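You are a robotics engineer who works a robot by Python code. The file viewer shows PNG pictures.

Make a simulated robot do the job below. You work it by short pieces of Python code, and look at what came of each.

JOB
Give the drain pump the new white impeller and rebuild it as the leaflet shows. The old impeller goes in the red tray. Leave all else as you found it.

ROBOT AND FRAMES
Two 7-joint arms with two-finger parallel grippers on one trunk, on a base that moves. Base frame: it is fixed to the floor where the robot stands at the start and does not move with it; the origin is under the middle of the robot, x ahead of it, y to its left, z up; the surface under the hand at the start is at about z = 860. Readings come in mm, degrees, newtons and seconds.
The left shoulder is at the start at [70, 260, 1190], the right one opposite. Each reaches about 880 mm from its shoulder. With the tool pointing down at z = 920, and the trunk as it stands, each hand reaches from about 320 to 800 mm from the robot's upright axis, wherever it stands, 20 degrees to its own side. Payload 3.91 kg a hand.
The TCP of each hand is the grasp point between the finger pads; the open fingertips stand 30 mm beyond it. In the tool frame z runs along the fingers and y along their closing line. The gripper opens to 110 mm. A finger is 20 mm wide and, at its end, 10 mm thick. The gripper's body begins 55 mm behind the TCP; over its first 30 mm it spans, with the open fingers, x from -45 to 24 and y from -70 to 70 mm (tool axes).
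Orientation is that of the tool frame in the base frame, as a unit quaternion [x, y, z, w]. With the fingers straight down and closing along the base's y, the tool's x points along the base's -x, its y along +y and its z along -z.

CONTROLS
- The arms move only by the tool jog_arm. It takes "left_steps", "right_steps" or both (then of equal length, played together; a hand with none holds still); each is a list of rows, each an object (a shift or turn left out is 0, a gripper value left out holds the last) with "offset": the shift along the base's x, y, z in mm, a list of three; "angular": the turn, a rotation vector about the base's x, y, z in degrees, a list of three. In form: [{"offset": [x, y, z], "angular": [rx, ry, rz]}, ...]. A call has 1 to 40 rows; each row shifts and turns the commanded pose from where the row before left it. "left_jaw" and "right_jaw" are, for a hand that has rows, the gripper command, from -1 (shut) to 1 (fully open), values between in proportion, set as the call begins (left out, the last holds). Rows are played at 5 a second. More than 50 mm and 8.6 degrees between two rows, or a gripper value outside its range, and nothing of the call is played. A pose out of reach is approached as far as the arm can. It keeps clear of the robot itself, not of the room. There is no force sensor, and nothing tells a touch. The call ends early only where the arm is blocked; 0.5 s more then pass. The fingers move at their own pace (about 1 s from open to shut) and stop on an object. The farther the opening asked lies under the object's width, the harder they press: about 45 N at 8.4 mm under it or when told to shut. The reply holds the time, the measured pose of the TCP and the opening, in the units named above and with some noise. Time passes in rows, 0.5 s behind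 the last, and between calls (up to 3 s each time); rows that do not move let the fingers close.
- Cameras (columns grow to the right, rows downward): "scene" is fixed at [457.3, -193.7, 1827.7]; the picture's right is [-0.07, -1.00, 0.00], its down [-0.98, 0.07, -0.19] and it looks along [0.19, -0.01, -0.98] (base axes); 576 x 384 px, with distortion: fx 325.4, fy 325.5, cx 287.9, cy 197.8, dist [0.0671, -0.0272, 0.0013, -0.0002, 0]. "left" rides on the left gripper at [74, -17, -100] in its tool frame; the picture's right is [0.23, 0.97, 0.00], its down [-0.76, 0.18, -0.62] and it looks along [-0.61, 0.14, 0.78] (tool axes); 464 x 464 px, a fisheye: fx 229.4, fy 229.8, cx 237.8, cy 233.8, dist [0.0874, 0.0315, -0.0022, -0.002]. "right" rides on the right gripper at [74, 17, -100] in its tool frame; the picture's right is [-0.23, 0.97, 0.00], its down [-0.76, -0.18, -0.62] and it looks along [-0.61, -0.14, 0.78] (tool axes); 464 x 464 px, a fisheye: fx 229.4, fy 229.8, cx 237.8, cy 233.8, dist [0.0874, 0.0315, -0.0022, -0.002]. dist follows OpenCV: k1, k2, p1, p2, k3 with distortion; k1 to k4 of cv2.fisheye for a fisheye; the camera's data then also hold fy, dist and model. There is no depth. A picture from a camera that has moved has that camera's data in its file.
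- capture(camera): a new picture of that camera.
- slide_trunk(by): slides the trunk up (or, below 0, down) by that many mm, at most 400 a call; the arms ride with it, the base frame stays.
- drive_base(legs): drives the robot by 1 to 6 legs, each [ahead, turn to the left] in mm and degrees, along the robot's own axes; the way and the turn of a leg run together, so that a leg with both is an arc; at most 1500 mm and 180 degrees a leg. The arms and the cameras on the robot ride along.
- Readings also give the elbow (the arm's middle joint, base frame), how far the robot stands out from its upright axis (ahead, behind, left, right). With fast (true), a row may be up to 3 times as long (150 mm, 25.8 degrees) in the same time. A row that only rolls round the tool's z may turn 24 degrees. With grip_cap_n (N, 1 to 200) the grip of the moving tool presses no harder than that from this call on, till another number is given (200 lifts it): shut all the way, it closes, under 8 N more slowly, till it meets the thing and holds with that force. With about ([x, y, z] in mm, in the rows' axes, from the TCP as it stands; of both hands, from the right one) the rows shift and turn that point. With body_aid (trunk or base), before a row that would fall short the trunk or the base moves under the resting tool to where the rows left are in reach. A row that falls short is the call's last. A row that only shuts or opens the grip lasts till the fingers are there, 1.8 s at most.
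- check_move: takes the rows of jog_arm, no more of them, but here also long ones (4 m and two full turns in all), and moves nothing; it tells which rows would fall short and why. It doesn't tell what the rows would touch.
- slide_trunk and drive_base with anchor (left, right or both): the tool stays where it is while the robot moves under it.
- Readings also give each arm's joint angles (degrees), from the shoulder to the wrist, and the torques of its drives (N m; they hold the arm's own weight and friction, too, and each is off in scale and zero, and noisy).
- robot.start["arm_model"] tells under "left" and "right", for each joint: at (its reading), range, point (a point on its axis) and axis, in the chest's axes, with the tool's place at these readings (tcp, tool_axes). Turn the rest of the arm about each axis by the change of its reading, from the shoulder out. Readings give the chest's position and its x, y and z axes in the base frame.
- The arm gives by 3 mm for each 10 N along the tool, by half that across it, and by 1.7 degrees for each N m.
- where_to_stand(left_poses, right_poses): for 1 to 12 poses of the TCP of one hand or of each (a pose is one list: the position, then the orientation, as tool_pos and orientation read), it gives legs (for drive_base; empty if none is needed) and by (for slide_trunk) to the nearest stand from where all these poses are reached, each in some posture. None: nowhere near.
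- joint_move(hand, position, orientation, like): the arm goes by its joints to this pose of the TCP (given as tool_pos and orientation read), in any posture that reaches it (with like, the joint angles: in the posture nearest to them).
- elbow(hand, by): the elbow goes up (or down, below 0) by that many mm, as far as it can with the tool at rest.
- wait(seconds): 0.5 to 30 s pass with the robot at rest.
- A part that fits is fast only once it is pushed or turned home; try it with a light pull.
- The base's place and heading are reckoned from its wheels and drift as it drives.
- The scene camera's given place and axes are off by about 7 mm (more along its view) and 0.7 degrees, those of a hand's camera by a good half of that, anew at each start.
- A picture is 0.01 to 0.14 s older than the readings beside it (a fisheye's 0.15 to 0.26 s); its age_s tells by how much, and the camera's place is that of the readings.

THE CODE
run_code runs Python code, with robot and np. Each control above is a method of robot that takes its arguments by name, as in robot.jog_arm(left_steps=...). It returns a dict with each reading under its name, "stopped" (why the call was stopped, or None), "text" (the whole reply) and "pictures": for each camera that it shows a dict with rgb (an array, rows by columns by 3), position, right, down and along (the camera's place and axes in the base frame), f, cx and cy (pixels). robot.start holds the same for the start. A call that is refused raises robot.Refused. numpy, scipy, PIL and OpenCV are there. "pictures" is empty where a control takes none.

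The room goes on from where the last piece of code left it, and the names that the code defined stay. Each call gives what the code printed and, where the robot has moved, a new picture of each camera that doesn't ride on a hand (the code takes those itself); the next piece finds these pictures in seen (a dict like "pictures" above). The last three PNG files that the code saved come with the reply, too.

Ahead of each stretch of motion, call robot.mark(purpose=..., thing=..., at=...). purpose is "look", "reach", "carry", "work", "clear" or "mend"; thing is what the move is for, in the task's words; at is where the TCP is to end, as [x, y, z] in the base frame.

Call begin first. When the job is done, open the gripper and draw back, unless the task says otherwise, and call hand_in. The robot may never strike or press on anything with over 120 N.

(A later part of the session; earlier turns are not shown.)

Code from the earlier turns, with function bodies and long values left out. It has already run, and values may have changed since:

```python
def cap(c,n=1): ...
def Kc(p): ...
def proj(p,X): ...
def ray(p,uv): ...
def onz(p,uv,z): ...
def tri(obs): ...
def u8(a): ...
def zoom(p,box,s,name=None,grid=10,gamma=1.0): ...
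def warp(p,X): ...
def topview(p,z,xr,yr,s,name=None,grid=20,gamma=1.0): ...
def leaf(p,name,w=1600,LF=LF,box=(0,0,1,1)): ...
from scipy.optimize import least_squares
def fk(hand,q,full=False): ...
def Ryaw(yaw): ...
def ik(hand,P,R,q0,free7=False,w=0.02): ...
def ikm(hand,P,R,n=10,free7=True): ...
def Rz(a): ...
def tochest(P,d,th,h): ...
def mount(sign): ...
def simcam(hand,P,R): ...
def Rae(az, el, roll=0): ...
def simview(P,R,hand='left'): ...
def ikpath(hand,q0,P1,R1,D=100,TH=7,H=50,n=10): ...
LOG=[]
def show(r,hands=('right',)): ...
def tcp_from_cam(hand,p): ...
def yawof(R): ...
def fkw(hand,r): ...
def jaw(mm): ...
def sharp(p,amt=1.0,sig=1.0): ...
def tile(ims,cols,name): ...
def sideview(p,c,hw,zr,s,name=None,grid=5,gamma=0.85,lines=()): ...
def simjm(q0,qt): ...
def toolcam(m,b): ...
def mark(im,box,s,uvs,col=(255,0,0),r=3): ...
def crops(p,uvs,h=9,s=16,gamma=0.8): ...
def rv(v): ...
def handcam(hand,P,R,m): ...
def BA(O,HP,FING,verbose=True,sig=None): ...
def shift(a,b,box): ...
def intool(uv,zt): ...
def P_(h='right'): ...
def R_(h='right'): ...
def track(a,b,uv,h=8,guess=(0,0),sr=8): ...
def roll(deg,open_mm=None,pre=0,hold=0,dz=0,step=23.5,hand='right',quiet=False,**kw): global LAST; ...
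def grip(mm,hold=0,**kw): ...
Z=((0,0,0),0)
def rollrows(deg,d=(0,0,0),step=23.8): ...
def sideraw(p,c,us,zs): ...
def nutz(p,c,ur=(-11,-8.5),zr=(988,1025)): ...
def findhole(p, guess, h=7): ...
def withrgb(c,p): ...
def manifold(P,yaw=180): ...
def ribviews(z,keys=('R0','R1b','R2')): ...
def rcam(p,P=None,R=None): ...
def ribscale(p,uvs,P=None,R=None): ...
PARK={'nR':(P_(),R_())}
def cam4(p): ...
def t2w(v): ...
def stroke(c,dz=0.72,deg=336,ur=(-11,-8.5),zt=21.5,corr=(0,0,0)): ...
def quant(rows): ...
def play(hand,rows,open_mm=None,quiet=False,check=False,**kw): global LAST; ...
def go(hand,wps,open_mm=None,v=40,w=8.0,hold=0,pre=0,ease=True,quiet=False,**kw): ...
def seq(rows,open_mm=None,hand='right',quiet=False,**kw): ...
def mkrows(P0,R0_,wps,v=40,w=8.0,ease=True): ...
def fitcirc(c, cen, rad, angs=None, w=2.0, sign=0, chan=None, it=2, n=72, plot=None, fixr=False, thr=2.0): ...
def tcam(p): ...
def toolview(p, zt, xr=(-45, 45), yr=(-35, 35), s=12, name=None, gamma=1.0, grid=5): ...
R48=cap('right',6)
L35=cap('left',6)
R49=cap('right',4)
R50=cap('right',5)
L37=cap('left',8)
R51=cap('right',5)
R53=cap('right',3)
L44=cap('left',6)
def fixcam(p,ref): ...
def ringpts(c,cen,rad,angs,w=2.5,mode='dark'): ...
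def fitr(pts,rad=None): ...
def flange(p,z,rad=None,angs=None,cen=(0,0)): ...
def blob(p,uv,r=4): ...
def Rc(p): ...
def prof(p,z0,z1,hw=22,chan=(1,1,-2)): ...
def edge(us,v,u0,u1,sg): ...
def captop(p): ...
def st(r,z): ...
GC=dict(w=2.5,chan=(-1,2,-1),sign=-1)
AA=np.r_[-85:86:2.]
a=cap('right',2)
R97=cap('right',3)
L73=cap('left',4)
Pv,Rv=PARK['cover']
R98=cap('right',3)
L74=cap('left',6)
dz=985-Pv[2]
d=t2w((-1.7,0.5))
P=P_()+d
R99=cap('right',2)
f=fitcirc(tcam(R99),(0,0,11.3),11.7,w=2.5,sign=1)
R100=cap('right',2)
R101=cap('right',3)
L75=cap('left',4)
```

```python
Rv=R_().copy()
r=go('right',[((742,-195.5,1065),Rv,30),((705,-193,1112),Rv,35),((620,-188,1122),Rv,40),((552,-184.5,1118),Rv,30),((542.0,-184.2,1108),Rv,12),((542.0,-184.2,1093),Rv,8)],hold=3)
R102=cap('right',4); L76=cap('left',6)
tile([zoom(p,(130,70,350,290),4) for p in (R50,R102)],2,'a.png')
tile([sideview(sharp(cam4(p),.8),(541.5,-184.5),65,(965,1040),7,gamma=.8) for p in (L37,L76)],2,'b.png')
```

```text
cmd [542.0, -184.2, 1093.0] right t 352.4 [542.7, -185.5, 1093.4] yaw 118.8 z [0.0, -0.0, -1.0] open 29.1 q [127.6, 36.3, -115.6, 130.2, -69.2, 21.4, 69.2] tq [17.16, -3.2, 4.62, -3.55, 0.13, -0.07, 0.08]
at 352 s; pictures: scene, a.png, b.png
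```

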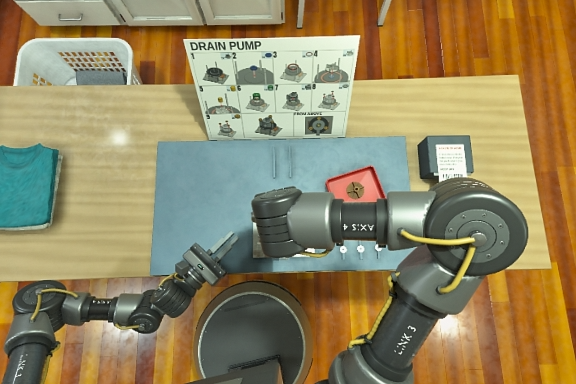

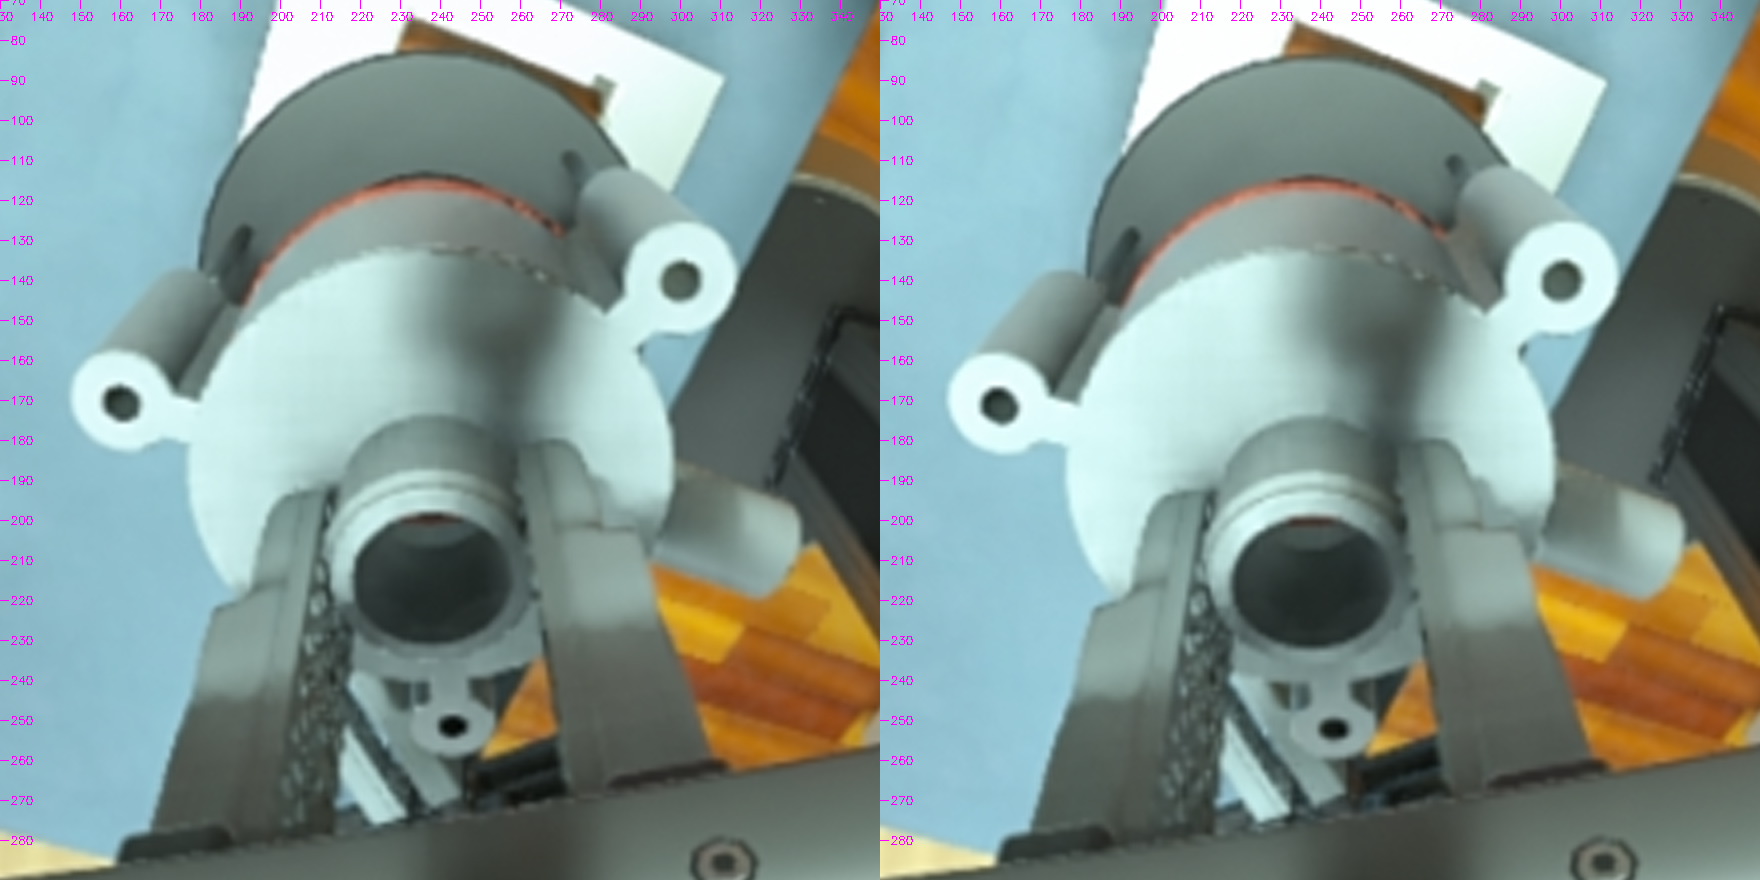

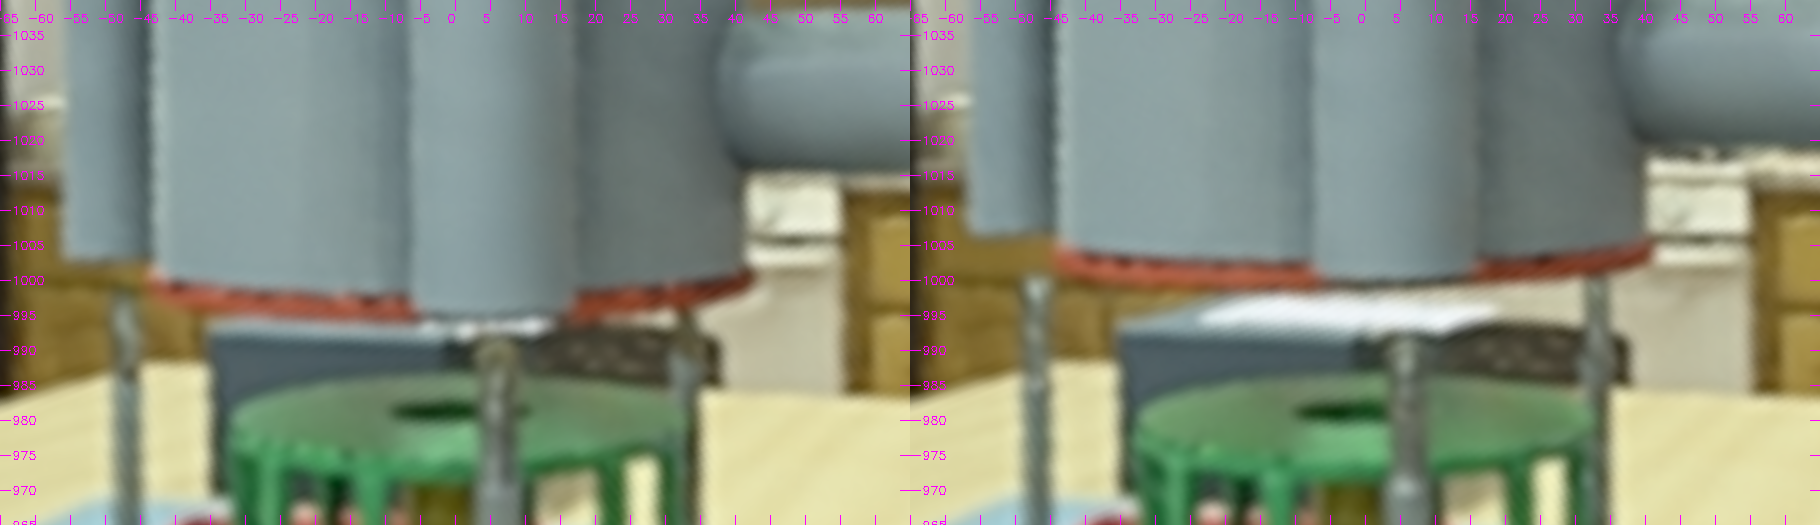

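```python
def holes(p,z,seeds=((159.7,171),(300.3,140),(243.2,252))):
    out=[]
    for s in seeds:
        c=intool(np.array(s,float),z); f=fitcirc(tcam(p),(c[0],c[1],z),3.3,w=1.6,sign=1); out.append(f[0][:2])
    return np.array(out)
def circ3(H):
    s=least_squares(lambda q:np.linalg.norm(H-q[:2],axis=1)-q[2],[0,0,54.]); c=s.x
    return c.round(2),np.degrees(np.arctan2(H[:,1]-c[1],H[:,0]-c[0])).round(2)
for nm,p,z in (('R50',R50,35.),('R51',R51,35.),('R102',R102,35.),('R102',R102,34.)):
    H=holes(p,z); print(nm,z,H.round(2).tolist(),circ3(H))
AB=np.r_[-85:50:1.5]
for nm,p,z in (('R48',R48,89.5),('R49',R49,101.5),('R50',R50,157.5),('R102',R102,160.2)):
    c=tcam(p); angs=np.r_[-42:36:1.] if z<120 else np.r_[-88:45:1.]
    pts=ringpts(c,(0,0,z),64.7,angs,w=4,mode='edge'); print(nm,fitr(pts,64.7))
for box in ((296,78,316,100),(222,72,245,86),(265,80,290,100),(180,95,200,112),(185,120,198,138),(266,104,280,118)):
    print(box,shift(R50,R102,box))
```

```text
R50 35.0 [[30.1, -44.36], [29.42, 44.66], [-50.5, -7.48]] (array([ 1.63, -0.07, 52.66]), array([ -57.28,   58.15, -171.91]))
R51 35.0 [[30.08, -44.37], [29.45, 44.67], [-50.51, -7.49]] (array([ 1.63, -0.05, 52.67]), array([ -57.3 ,   58.12, -171.88]))
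R102 35.0 [[29.78, -44.88], [29.4, 44.81], [-51.41, -7.46]] (array([ 1.17, -0.15, 53.09]), array([ -57.39,   57.88, -172.09]))
R102 34.0 [[30.11, -44.42], [29.73, 44.6], [-50.48, -7.29]] (array([ 1.71, -0.03, 52.69]), array([ -57.39,   57.88, -172.09]))
R48 (array([ 1.05, -0.49, 33.  ]), np.float64(0.2))
R49 (array([ 0.45, -0.34, 33.  ]), np.float64(0.2))
R50 (array([ 0.23, -1.4 , 33.  ]), np.float64(0.25))
R102 (array([-1.42, -0.35, 33.  ]), np.float64(0.29))
(296, 78, 316, 100) (array([0.63, 0.99], dtype=float32), 0.998)
(222, 72, 245, 86) (array([1.43, 1.37], dtype=float32), 0.952)
(265, 80, 290, 100) (array([0.77, 0.97], dtype=float32), 0.999)
(180, 95, 200, 112) (array([1.33, 1.63], dtype=float32), 0.979)
(185, 120, 198, 138) (array([1.44, 0.93], dtype=float32), 0.789)
(266, 104, 280, 118) (array([0.39, 0.28], dtype=float32), 0.958)
at 352 s; pictures: none, as the robot has not moved
```

```python
d=t2w((-1.4,0.8))
r=seq([((d[0],d[1],-1.5),0),((0,0,-2.0),0),Z,Z])
R103=cap('right',4); L77=cap('left',6)
def fl2(p,z):
    angs=np.r_[-42:36:1.] if z<120 else np.r_[-88:45:1.]
    return fitr(ringpts(tcam(p),(0,0,z),64.7,angs,w=4,mode='edge'),64.7)
print(fl2(R103,156.7),fl2(R50,157.5))
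for box in ((296,78,316,100),(222,72,245,86),(265,80,290,100),(180,95,200,112),(185,120,198,138),(266,104,280,118)):
    print(box,shift(R50,R103,box))
tile([sideview(sharp(cam4(p),.8),(541.5,-184.5),65,(975,1020),14,gamma=.8) for p in (L37,L77)],1,'b.png')
```

```text
cmd [540.6, -183.4, 1089.5] right t 353.3 [541.1, -183.6, 1089.1] yaw 118.8 z [0.0, -0.0, -1.0] open 29.1 q [127.2, 36.2, -115.6, 130.8, -69.0, 20.8, 69.8] tq [17.19, -2.66, 4.68, -3.34, 0.18, -0.03, 0.1]
(array([ 0.31, -1.45, 33.  ]), np.float64(0.29)) (array([ 0.23, -1.4 , 33.  ]), np.float64(0.25))
(296, 78, 316, 100) (array([ 0.5 , -0.01], dtype=float32), 0.937)
(222, 72, 245, 86) (array([-0.  , -0.07], dtype=float32), 0.997)
(265, 80, 290, 100) (array([ 0.12, -0.02], dtype=float32), 0.993)
(180, 95, 200, 112) (array([ 0.04, -0.25], dtype=float32), 0.944)
(185, 120, 198, 138) (array([-0.14,  0.18], dtype=float32), 0.943)
(266, 104, 280, 118) (array([-0.09, -0.  ], dtype=float32), 0.987)
at 353 s; pictures: scene, b.png
```

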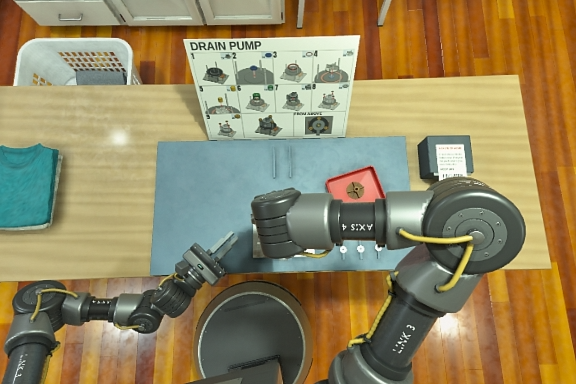

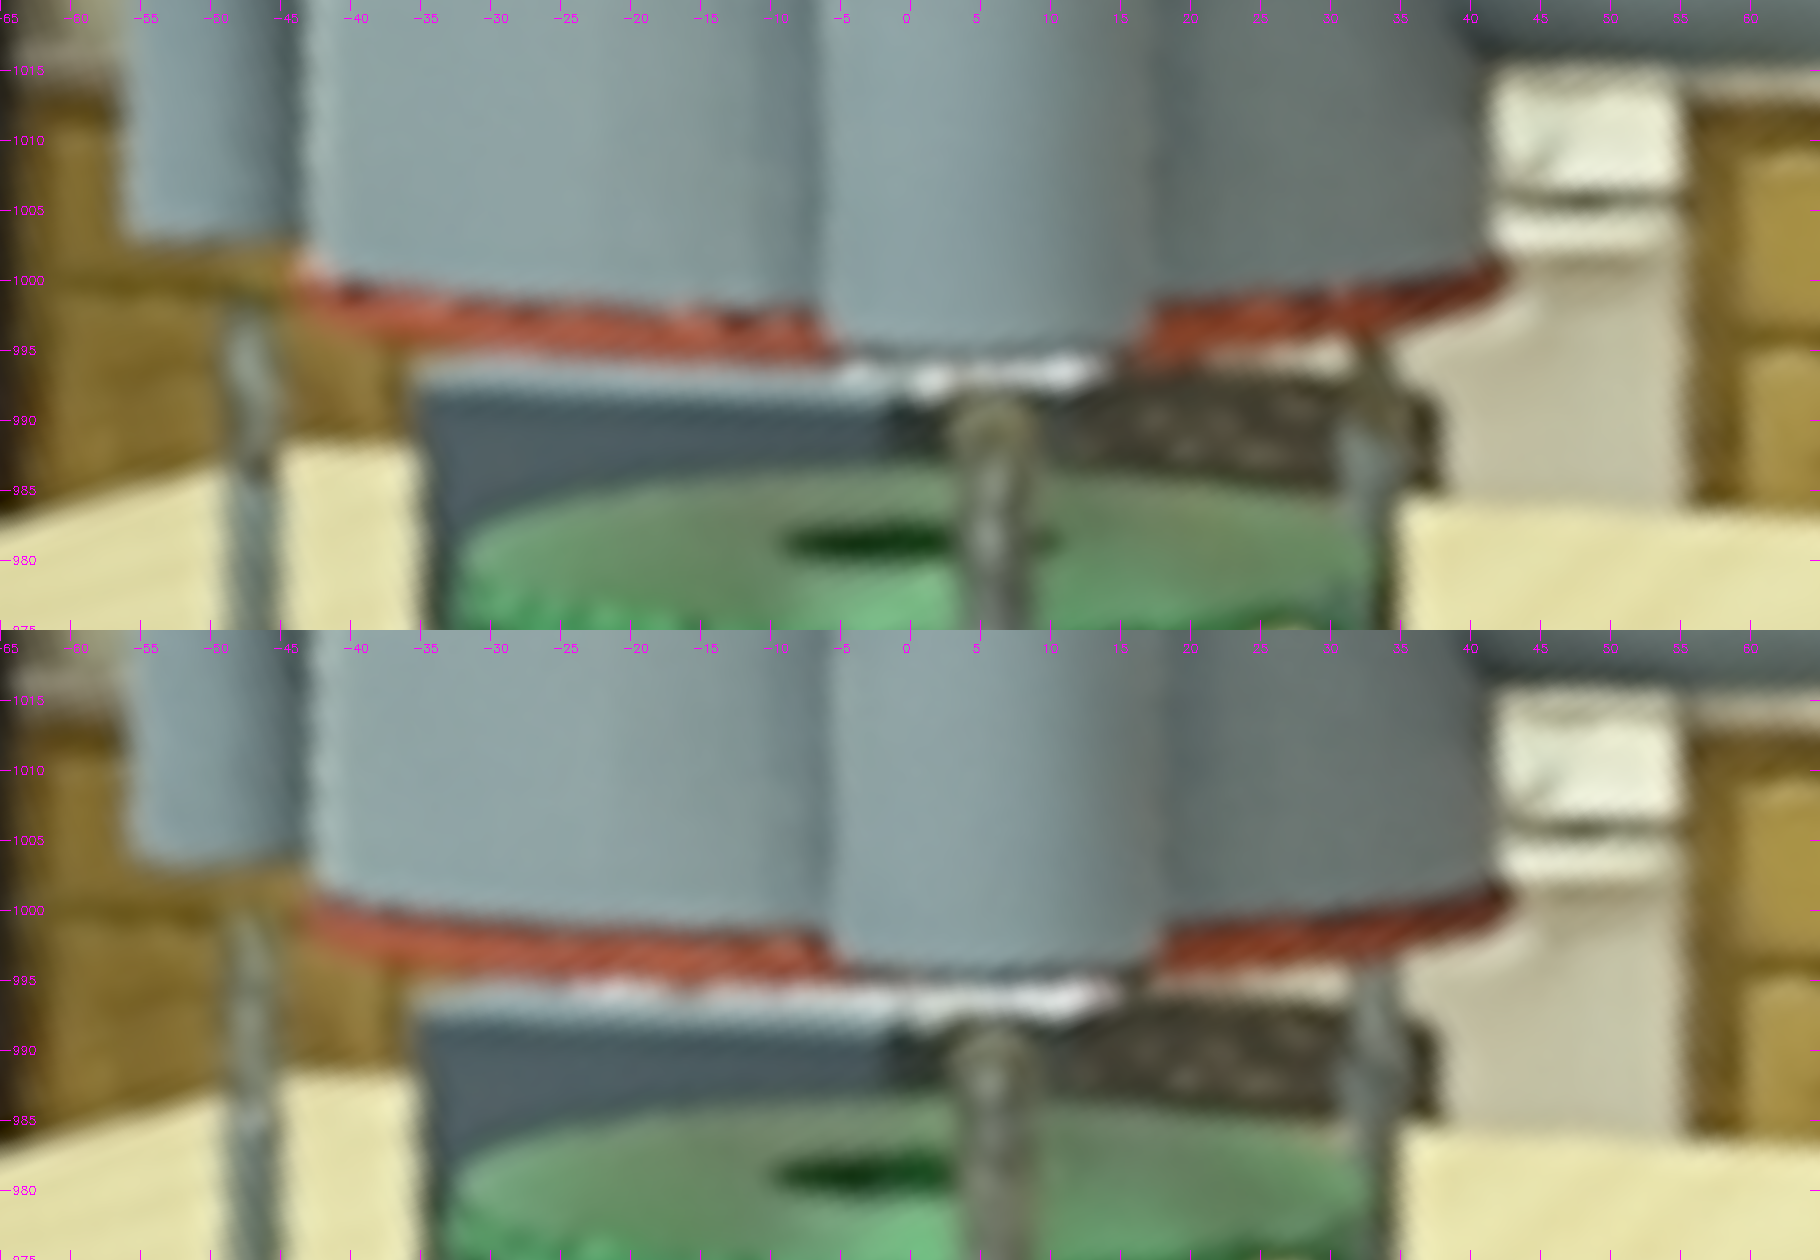

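```python
r=seq([((0,0,-2),0),((0,0,-2),0),((0,0,-2),0),((0,0,-2),0),Z,Z])
R104=cap('right',3); L78=cap('left',4)
print(circ3(holes(R104,34.)),fl2(R104,148.7))
tile([sideview(sharp(cam4(p),.8),(541.5,-184.5),65,(975,1020),14,gamma=.8) for p in (L77,L78)],1,'b.png')
```

```text
cmd [540.6, -183.4, 1081.5] right t 354.6 [541.2, -184.0, 1080.9] yaw 118.8 z [0.0, -0.0, -1.0] open 29.1 q [126.0, 36.1, -115.8, 131.0, -68.8, 19.3, 70.1] tq [17.29, -3.65, 4.48, -2.94, 0.13, -0.05, 0.06]
(array([ 1.72, -0.02, 52.7 ]), array([ -57.39,   57.88, -172.12])) (array([ 0.38, -1.65, 33.  ]), np.float64(0.33))
at 355 s; pictures: scene, b.png
```

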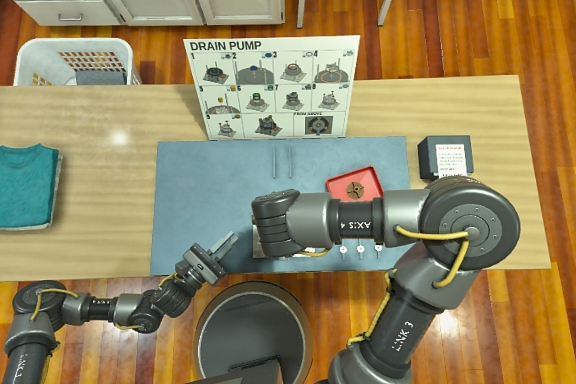

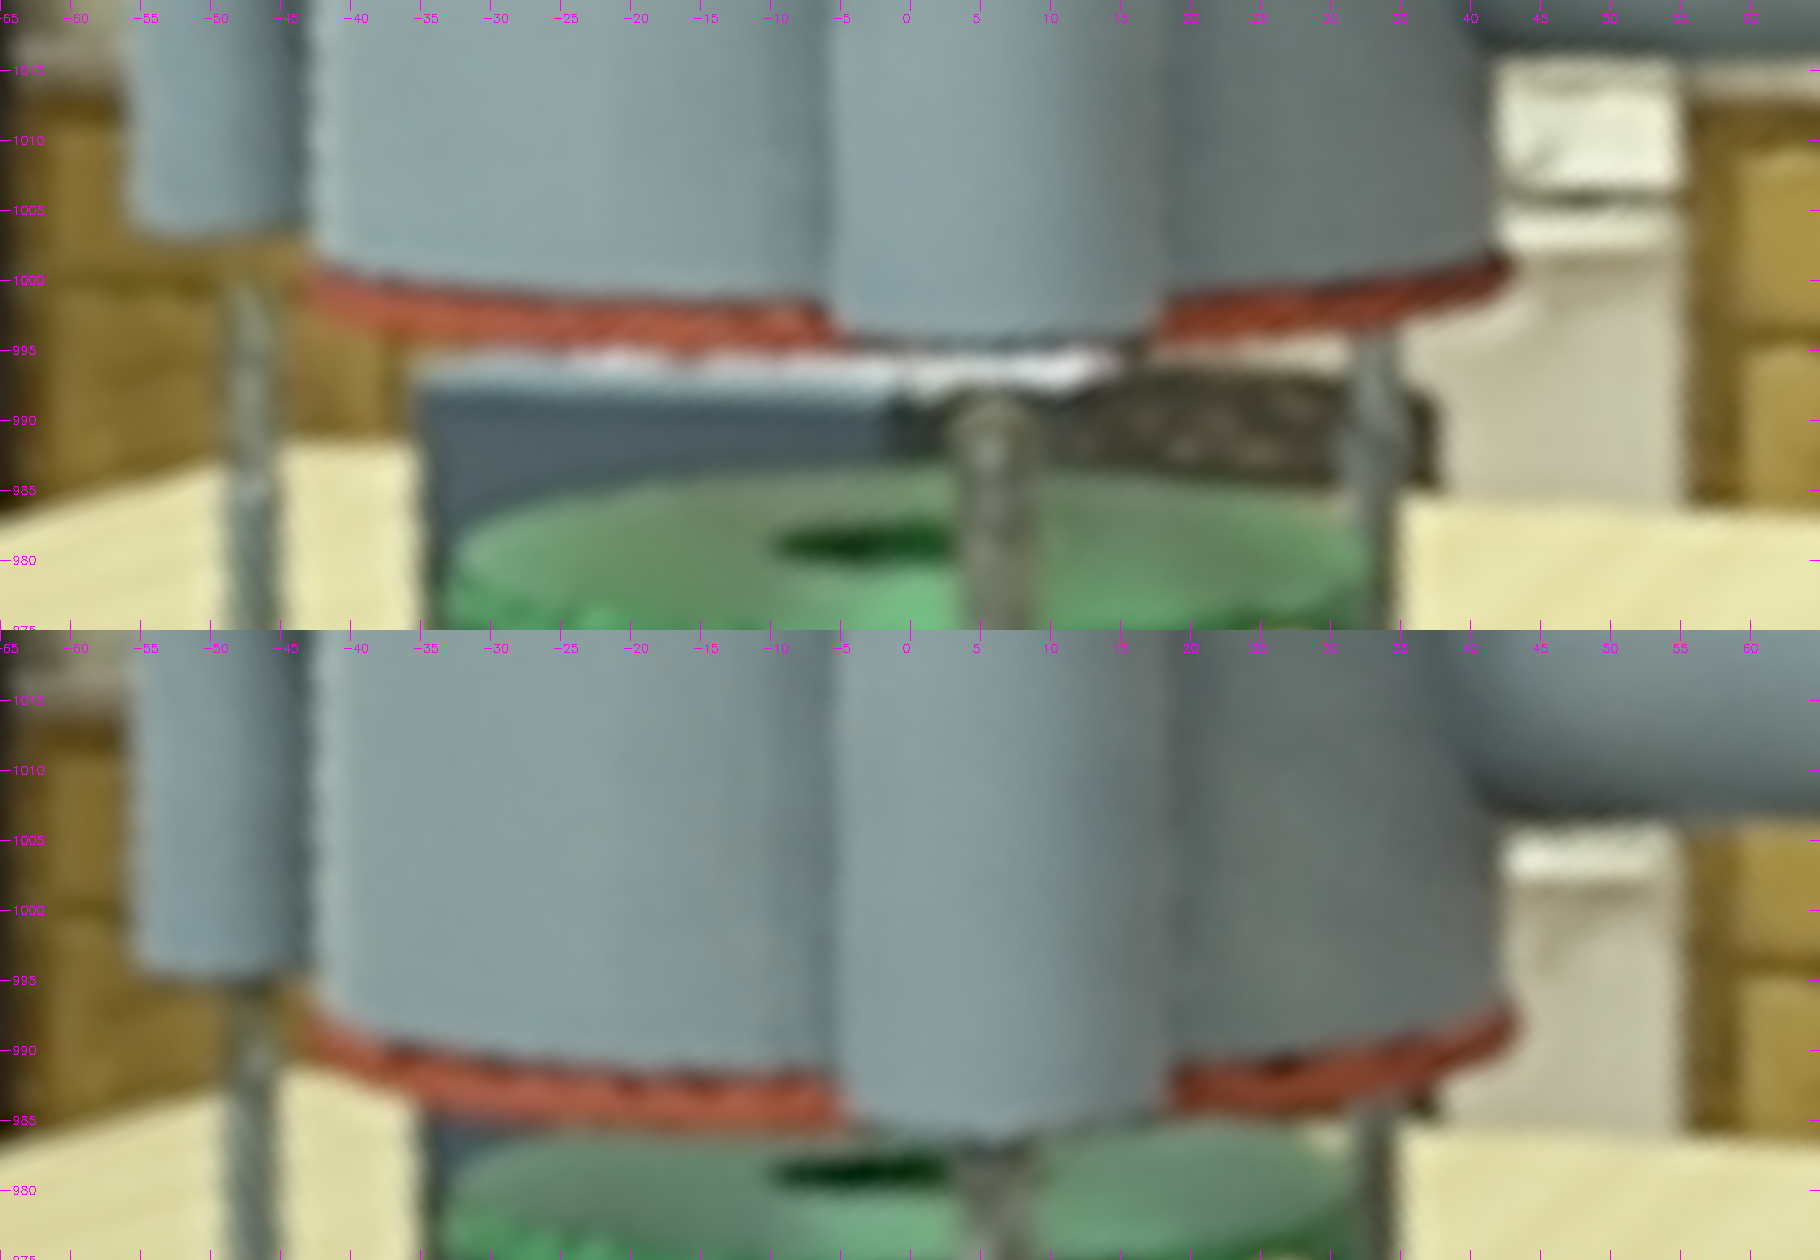

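```python
Rv=R_().copy()
r=go('right',[((541.2,-183.4,1055),Rv,8),((541.5,-183.5,1028),Rv,6)],hold=2)
R105=cap('right',3); L79=cap('left',4)
print(circ3(holes(R105,34.)),fl2(R105,95.2),fl2(R48,89.5),fl2(R49,101.5))
tile([sideview(sharp(cam4(p),.8),(541.5,-184.5),70,(905,1005),7,gamma=.7) for p in (L35,L79)],2,'b.png')
tile([zoom(p,(130,70,350,290),4) for p in (R48,R105)],2,'a.png')
```

```text
cmd [541.5, -183.5, 1028.0] right t 356.9 [541.2, -184.2, 1028.6] yaw 118.7 z [0.001, 0.002, -1.0] open 29.1 q [118.4, 35.8, -117.7, 131.4, -67.3, 10.4, 70.4] tq [17.43, -2.03, 4.15, -1.67, -0.33, 0.06, 0.02]
(array([ 1.81, -0.07, 52.65]), array([ -57.64,   57.96, -172.11])) (array([ 0.66, -0.69, 33.  ]), np.float64(0.21)) (array([ 1.05, -0.49, 33.  ]), np.float64(0.2)) (array([ 0.45, -0.34, 33.  ]), np.float64(0.2))
at 357 s; pictures: scene, b.png, a.png
```

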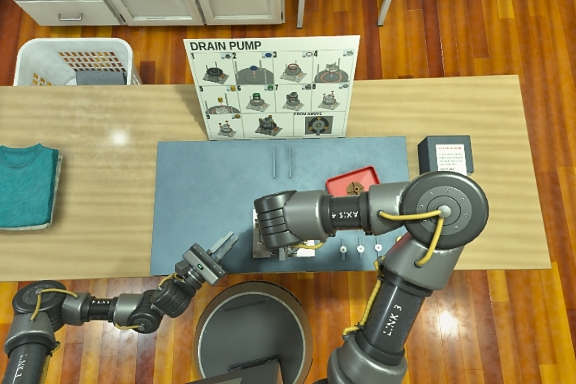

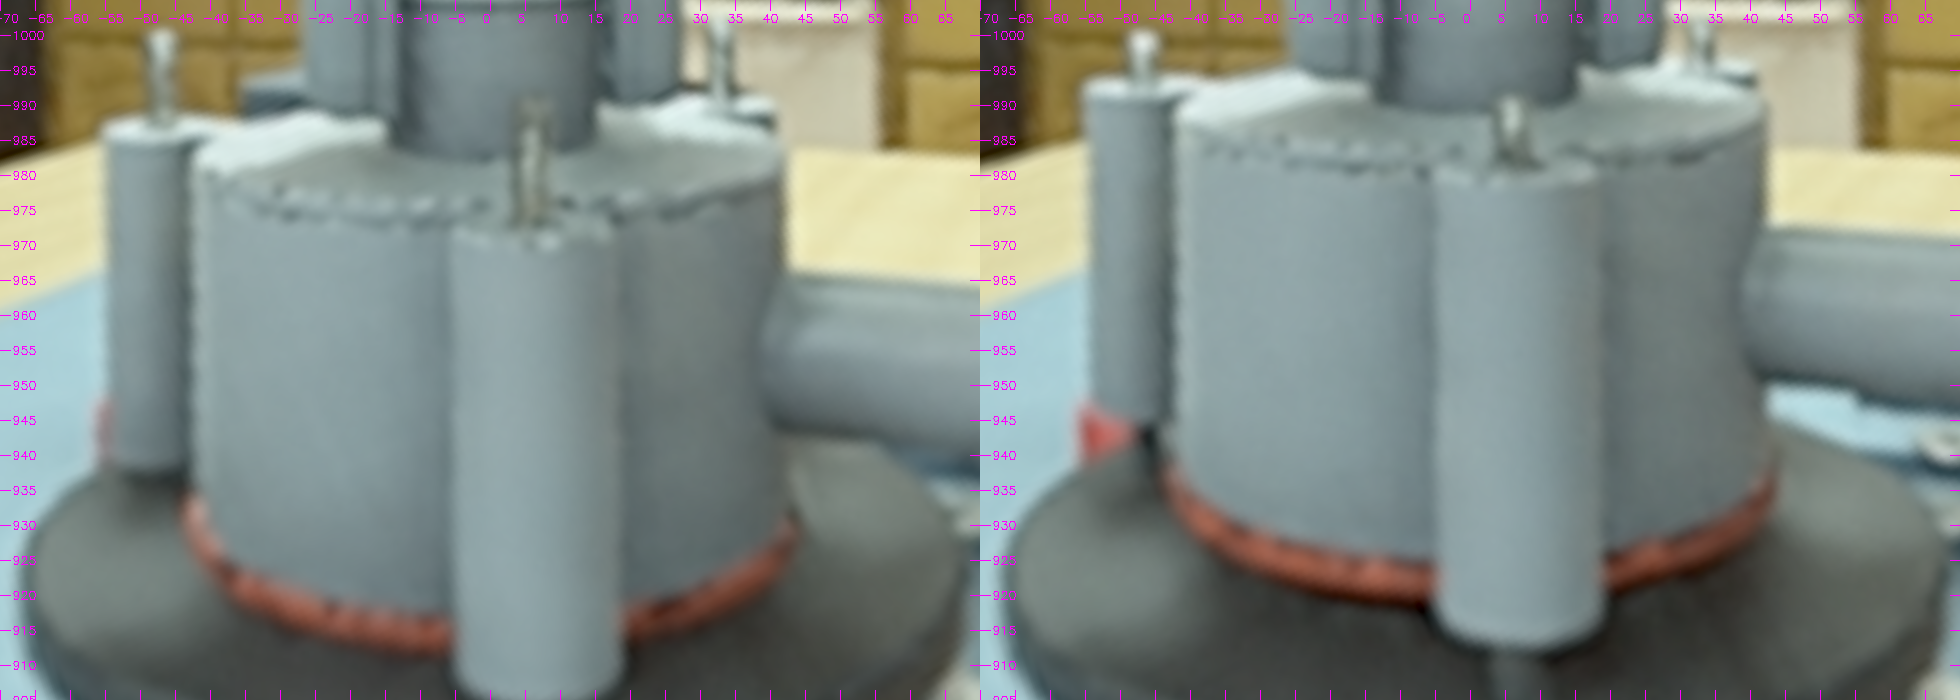

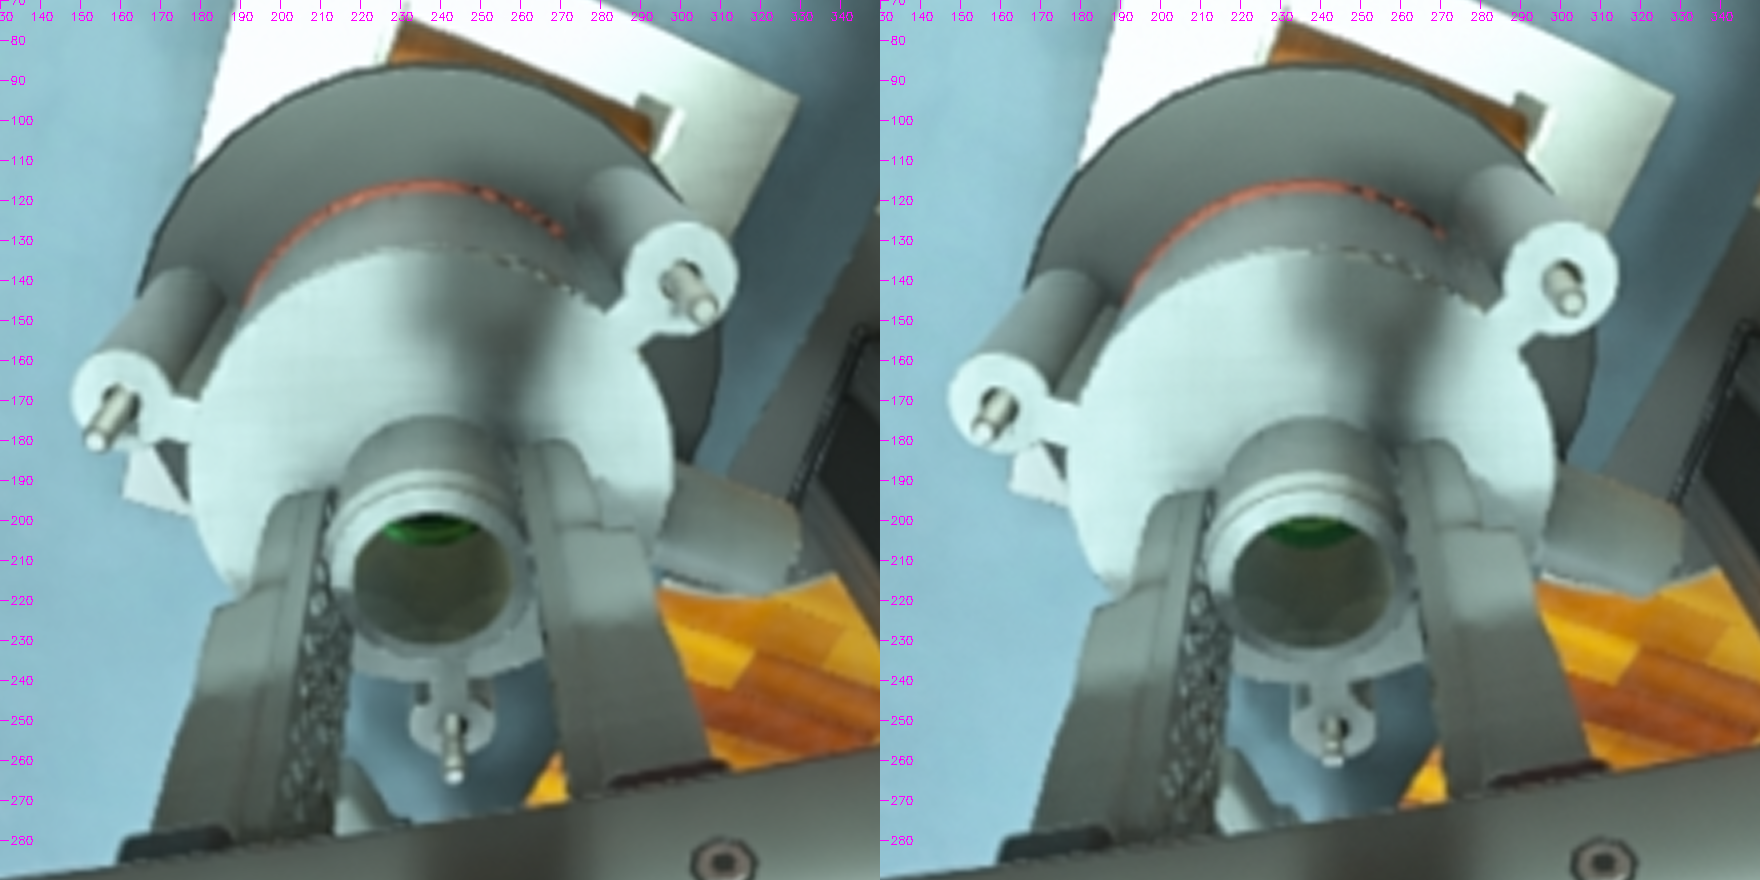

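```python
r=seq([((0.4,-0.1,-2.5),0),((0,0,-2.5),0),((0,0,-2.5),0),((0,0,-2.5),0),((0,0,-2),0),Z])
a=cap('right',2); b=cap('left',4); print(fl2(a,88.5))
r=seq([((0,0,2),0),((0,0,1.6),0),((0,0,1.0),0),Z,Z])
R106=cap('right',3); L80=cap('left',6)
print(fl2(R106,88.5),fl2(R48,89.5))
tile([sideview(sharp(cam4(p),.8),(541.5,-184.5),62,(900,1005),5.3,gamma=.7,lines=(912.5,986.5)) for p in (L35,b,L80)],3,'b.png')
tile([zoom(p,(130,70,350,290),4) for p in (R48,R106)],2,'a.png')
```

```text
cmd [541.9, -183.6, 1016.0] right t 358.5 [539.9, -183.8, 1023.0] yaw 118.6 z [-0.001, -0.002, -1.0] open 29.1 q [117.7, 35.2, -119.0, 130.8, -66.4, 9.3, 70.0] tq [13.54, -2.63, 1.88, -1.24, -0.33, -0.24, 0.01]
(array([ 0.72, -0.44, 33.  ]), np.float64(0.22))
cmd [541.9, -183.6, 1020.6] right t 359.5 [540.0, -184.0, 1023.0] yaw 118.7 z [-0.001, -0.002, -1.0] open 29.1 q [117.8, 35.3, -118.9, 131.0, -66.4, 9.4, 70.0] tq [16.46, -1.73, 3.51, -2.4, -0.61, -0.38, -0.03]
(array([ 0.67, -0.51, 33.  ]), np.float64(0.21)) (array([ 1.05, -0.49, 33.  ]), np.float64(0.2))
at 360 s; pictures: scene, b.png, a.png
```

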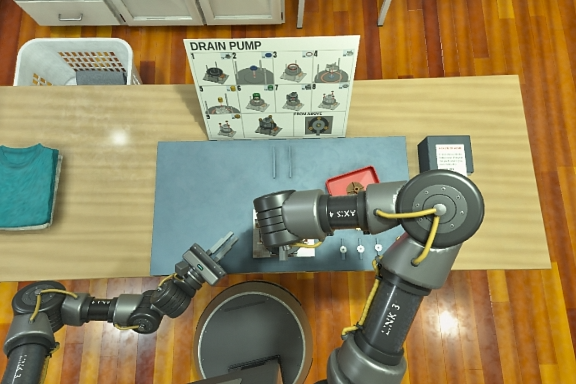

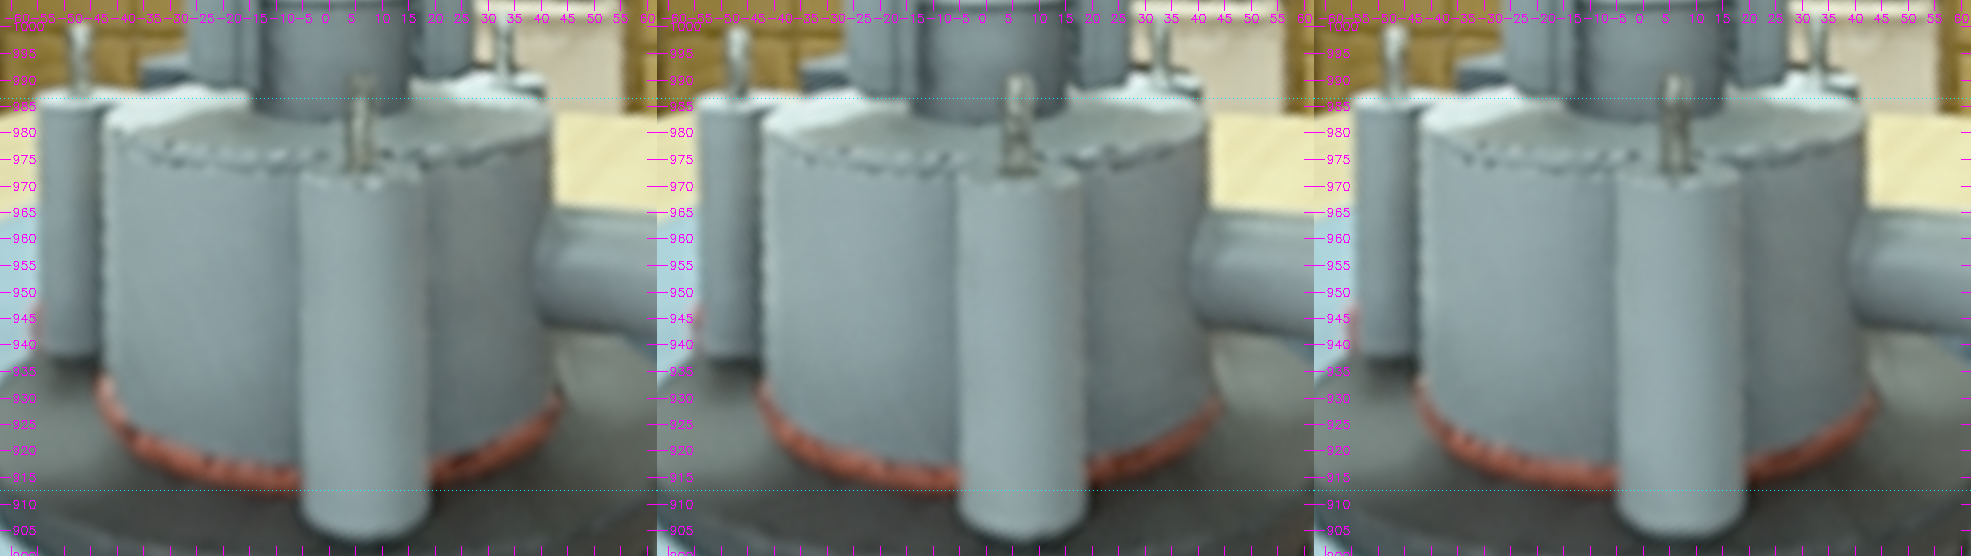

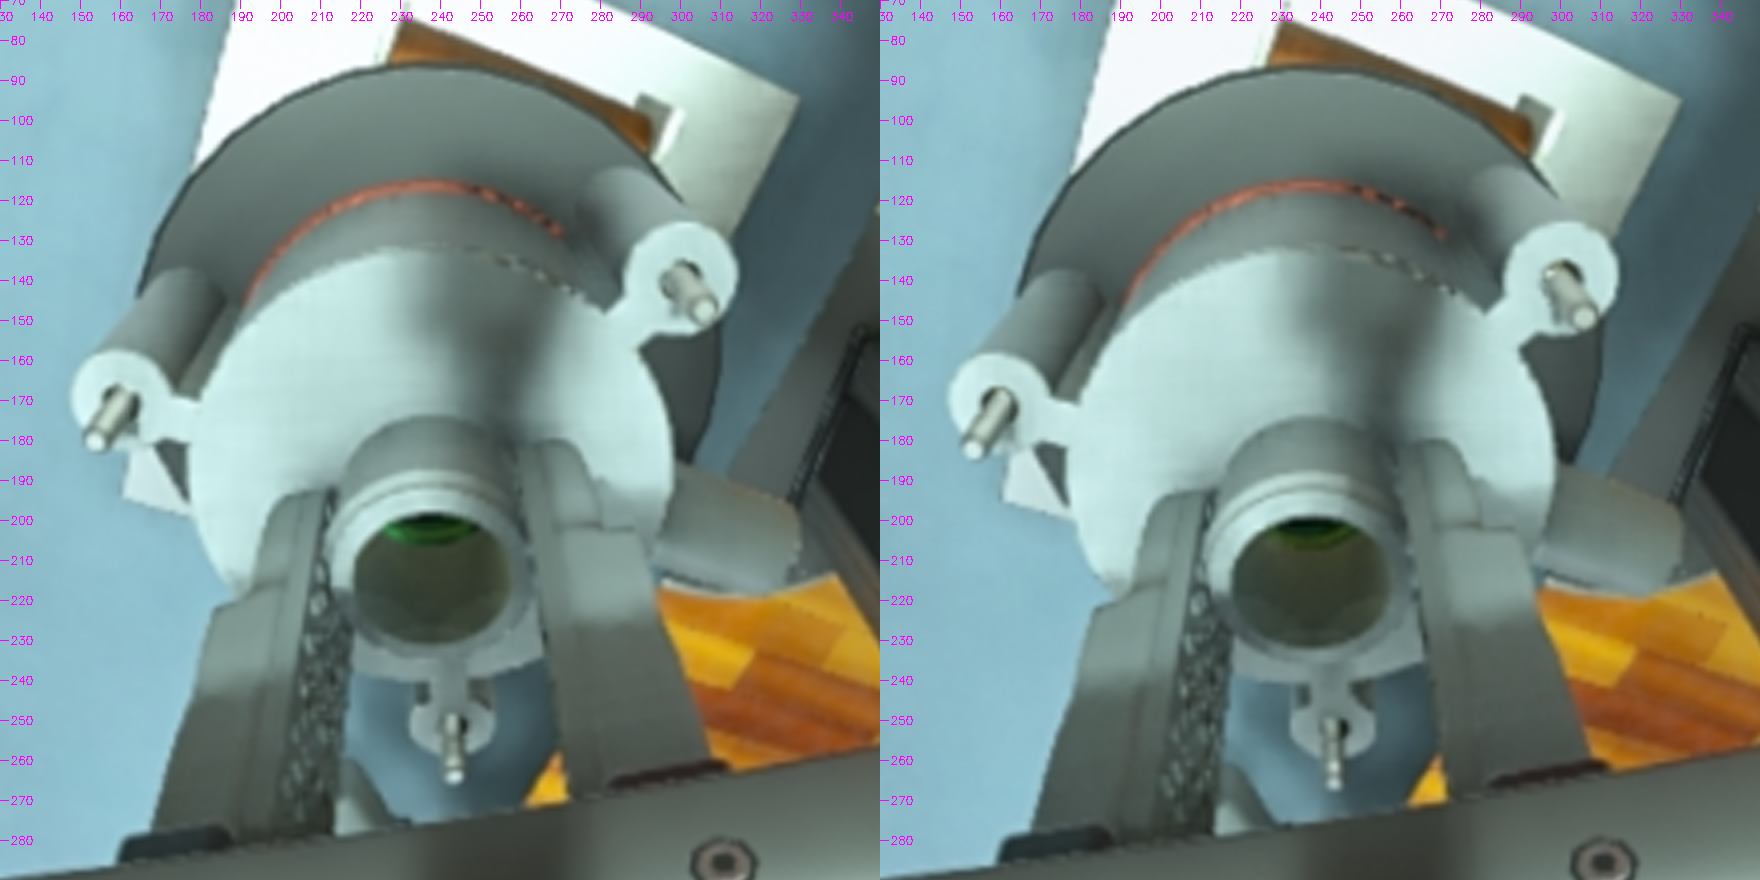

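```python
robot.mark(purpose='clear',thing='cover',at=[541.9,-183.6,1060])
r=seq([((0,0,1.2),0),Z,((0,0,6),0),((0,0,14),0),((0,0,18),0)],open_mm=44,quiet=True)
Pw,Rw=PARK['wL']
robot.mark(purpose='reach',thing='first washer',at=[float(x) for x in Pw])
r=go('right',[((535,-205,1068),Ryaw(124),25),((510,-280,1055),Ryaw(146),40),((488,-335,1000),Ryaw(168),40),((Pw[0],Pw[1],945),Rw,30),((Pw[0],Pw[1],916),Rw,15)],open_mm=30,hold=3)
R107=cap('right',4); L81=cap('left',6)
tile([toolview(R107,27.5+916-904.5,(-25,25),(-25,25),14),sideview(sharp(cam4(L81),.8),(541.5,-184.5),62,(900,1020),5.8,gamma=.7,lines=(912.5,986.5))],2,'a.png')
tile([zoom(globals()[f'R{k}'],(185,150,295,250),4.4) for k in range(34,46)],4,'b.png')
for i,(h,(P,R),r_) in enumerate(LOG):
    if h=='right' and 55<i<82: print(i,P,round(float(np.degrees(np.arctan2(-R[1,0],-R[0,0]))),1),r_['right_tool_pos'],r_['right_opening'],r_['right_joint torques'][:3])
```

```text
cmd [481.0, -350.0, 916.0] right t 364.1 [481.4, -350.7, 915.5] yaw 176.6 z [0.002, -0.0, -1.0] open 30.4 q [108.2, 66.0, -129.4, 135.7, -68.5, -10.7, -14.6] tq [12.6, -3.64, 4.39, 0.76, 0.2, -0.04, 0.14]
56 [ 521.6 -133.5 1016.4] 109.0 [522.1, -133.0, 1016.2] 18.4 [18.01, -1.54, 4.38]
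57 [ 521.6 -133.5 1020.4] 109.0 [521.9, -132.8, 1020.5] 18.4 [18.18, -1.7, 5.12]
58 [ 481. -350.  913.] 176.8 [479.1, -351.2, 913.4] 18.4 [12.6, -3.18, 4.02]
59 [ 481.  -350.   903.4] 176.8 [479.4, -350.1, 904.1] 18.4 [12.34, -2.9, 3.64]
60 [ 481.  -350.   903.4] 176.8 [480.0, -350.1, 905.2] 30.1 [12.16, -3.33, 4.03]
61 [ 513.8 -231.4 1019.3] 74.0 [514.1, -232.0, 1019.4] 30.1 [16.06, -3.28, 4.07]
62 [ 515.1 -232.  1016.4] 74.0 [514.9, -232.2, 1017.7] 30.1 [15.57, -3.28, 4.21]
63 [ 515.1 -232.  1016.4] 74.0 [515.3, -231.9, 1017.7] 18.7 [16.14, -3.48, 4.28]
64 [ 515.1 -232.  1020.4] 74.0 [513.7, -231.6, 1020.7] 18.1 [15.65, -4.24, 4.11]
65 [ 478.2 -400.   911. ] 176.8 [476.7, -398.6, 910.3] 18.2 [10.93, -4.44, 4.36]
66 [ 478.2 -400.   904.7] 176.8 [476.2, -399.5, 904.8] 18.2 [11.36, -4.72, 4.56]
67 [ 478.2 -400.   904.7] 176.8 [477.2, -400.7, 904.7] 30.1 [10.92, -4.02, 4.44]
68 [ 593.8 -188.  1019.8] 161.9 [593.2, -189.4, 1020.4] 30.1 [18.93, -1.74, 4.91]
69 [ 596.2 -187.4 1016.7] 161.9 [594.4, -187.8, 1018.1] 30.1 [18.97, -2.65, 4.96]
70 [ 596.2 -187.4 1016.7] 161.9 [594.7, -187.8, 1017.3] 18.2 [18.97, -1.88, 4.93]
71 [ 596.2 -187.4 1020.7] 161.9 [594.4, -187.1, 1021.4] 18.2 [19.04, -2.8, 4.95]
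72 [ 475.4 -450.   911. ] 176.8 [473.7, -451.0, 911.1] 18.2 [9.96, -11.68, 5.62]
73 [ 475.4 -450.   905. ] 176.8 [475.4, -449.8, 907.1] 18.2 [7.54, -6.1, 3.65]
74 [ 475.4 -450.   905. ] 176.8 [474.7, -450.9, 905.4] 30.3 [9.03, -9.06, 4.77]
75 [ 485. -425.  990.] 167.9 [483.6, -426.4, 991.8] 30.3 [9.59, -10.25, 5.28]
76 [ 540.5 -184.  1025.5] 118.9 [539.7, -183.8, 1026.2] 46.1 [17.73, -1.89, 4.67]
77 [ 541.9 -183.8 1022.5] 118.9 [540.2, -182.9, 1023.8] 46.1 [18.08, -2.22, 4.56]
78 [ 541.9 -183.8 1022.5] 118.9 [540.2, -183.0, 1023.7] 29.2 [17.52, -2.45, 4.33]
79 [ 541.9 -183.8 1034.5] 118.9 [541.6, -183.5, 1036.1] 29.2 [17.55, -2.31, 4.75]
80 [ 541.9 -183.8 1090.5] 118.9 [542.5, -183.6, 1091.6] 29.2 [16.51, -3.41, 4.31]
81 [ 541.9 -183.8 1114.5] 118.9 [541.3, -184.0, 1115.4] 29.2 [16.66, -3.38, 4.61]
at 364 s; pictures: scene, a.png, b.png
```

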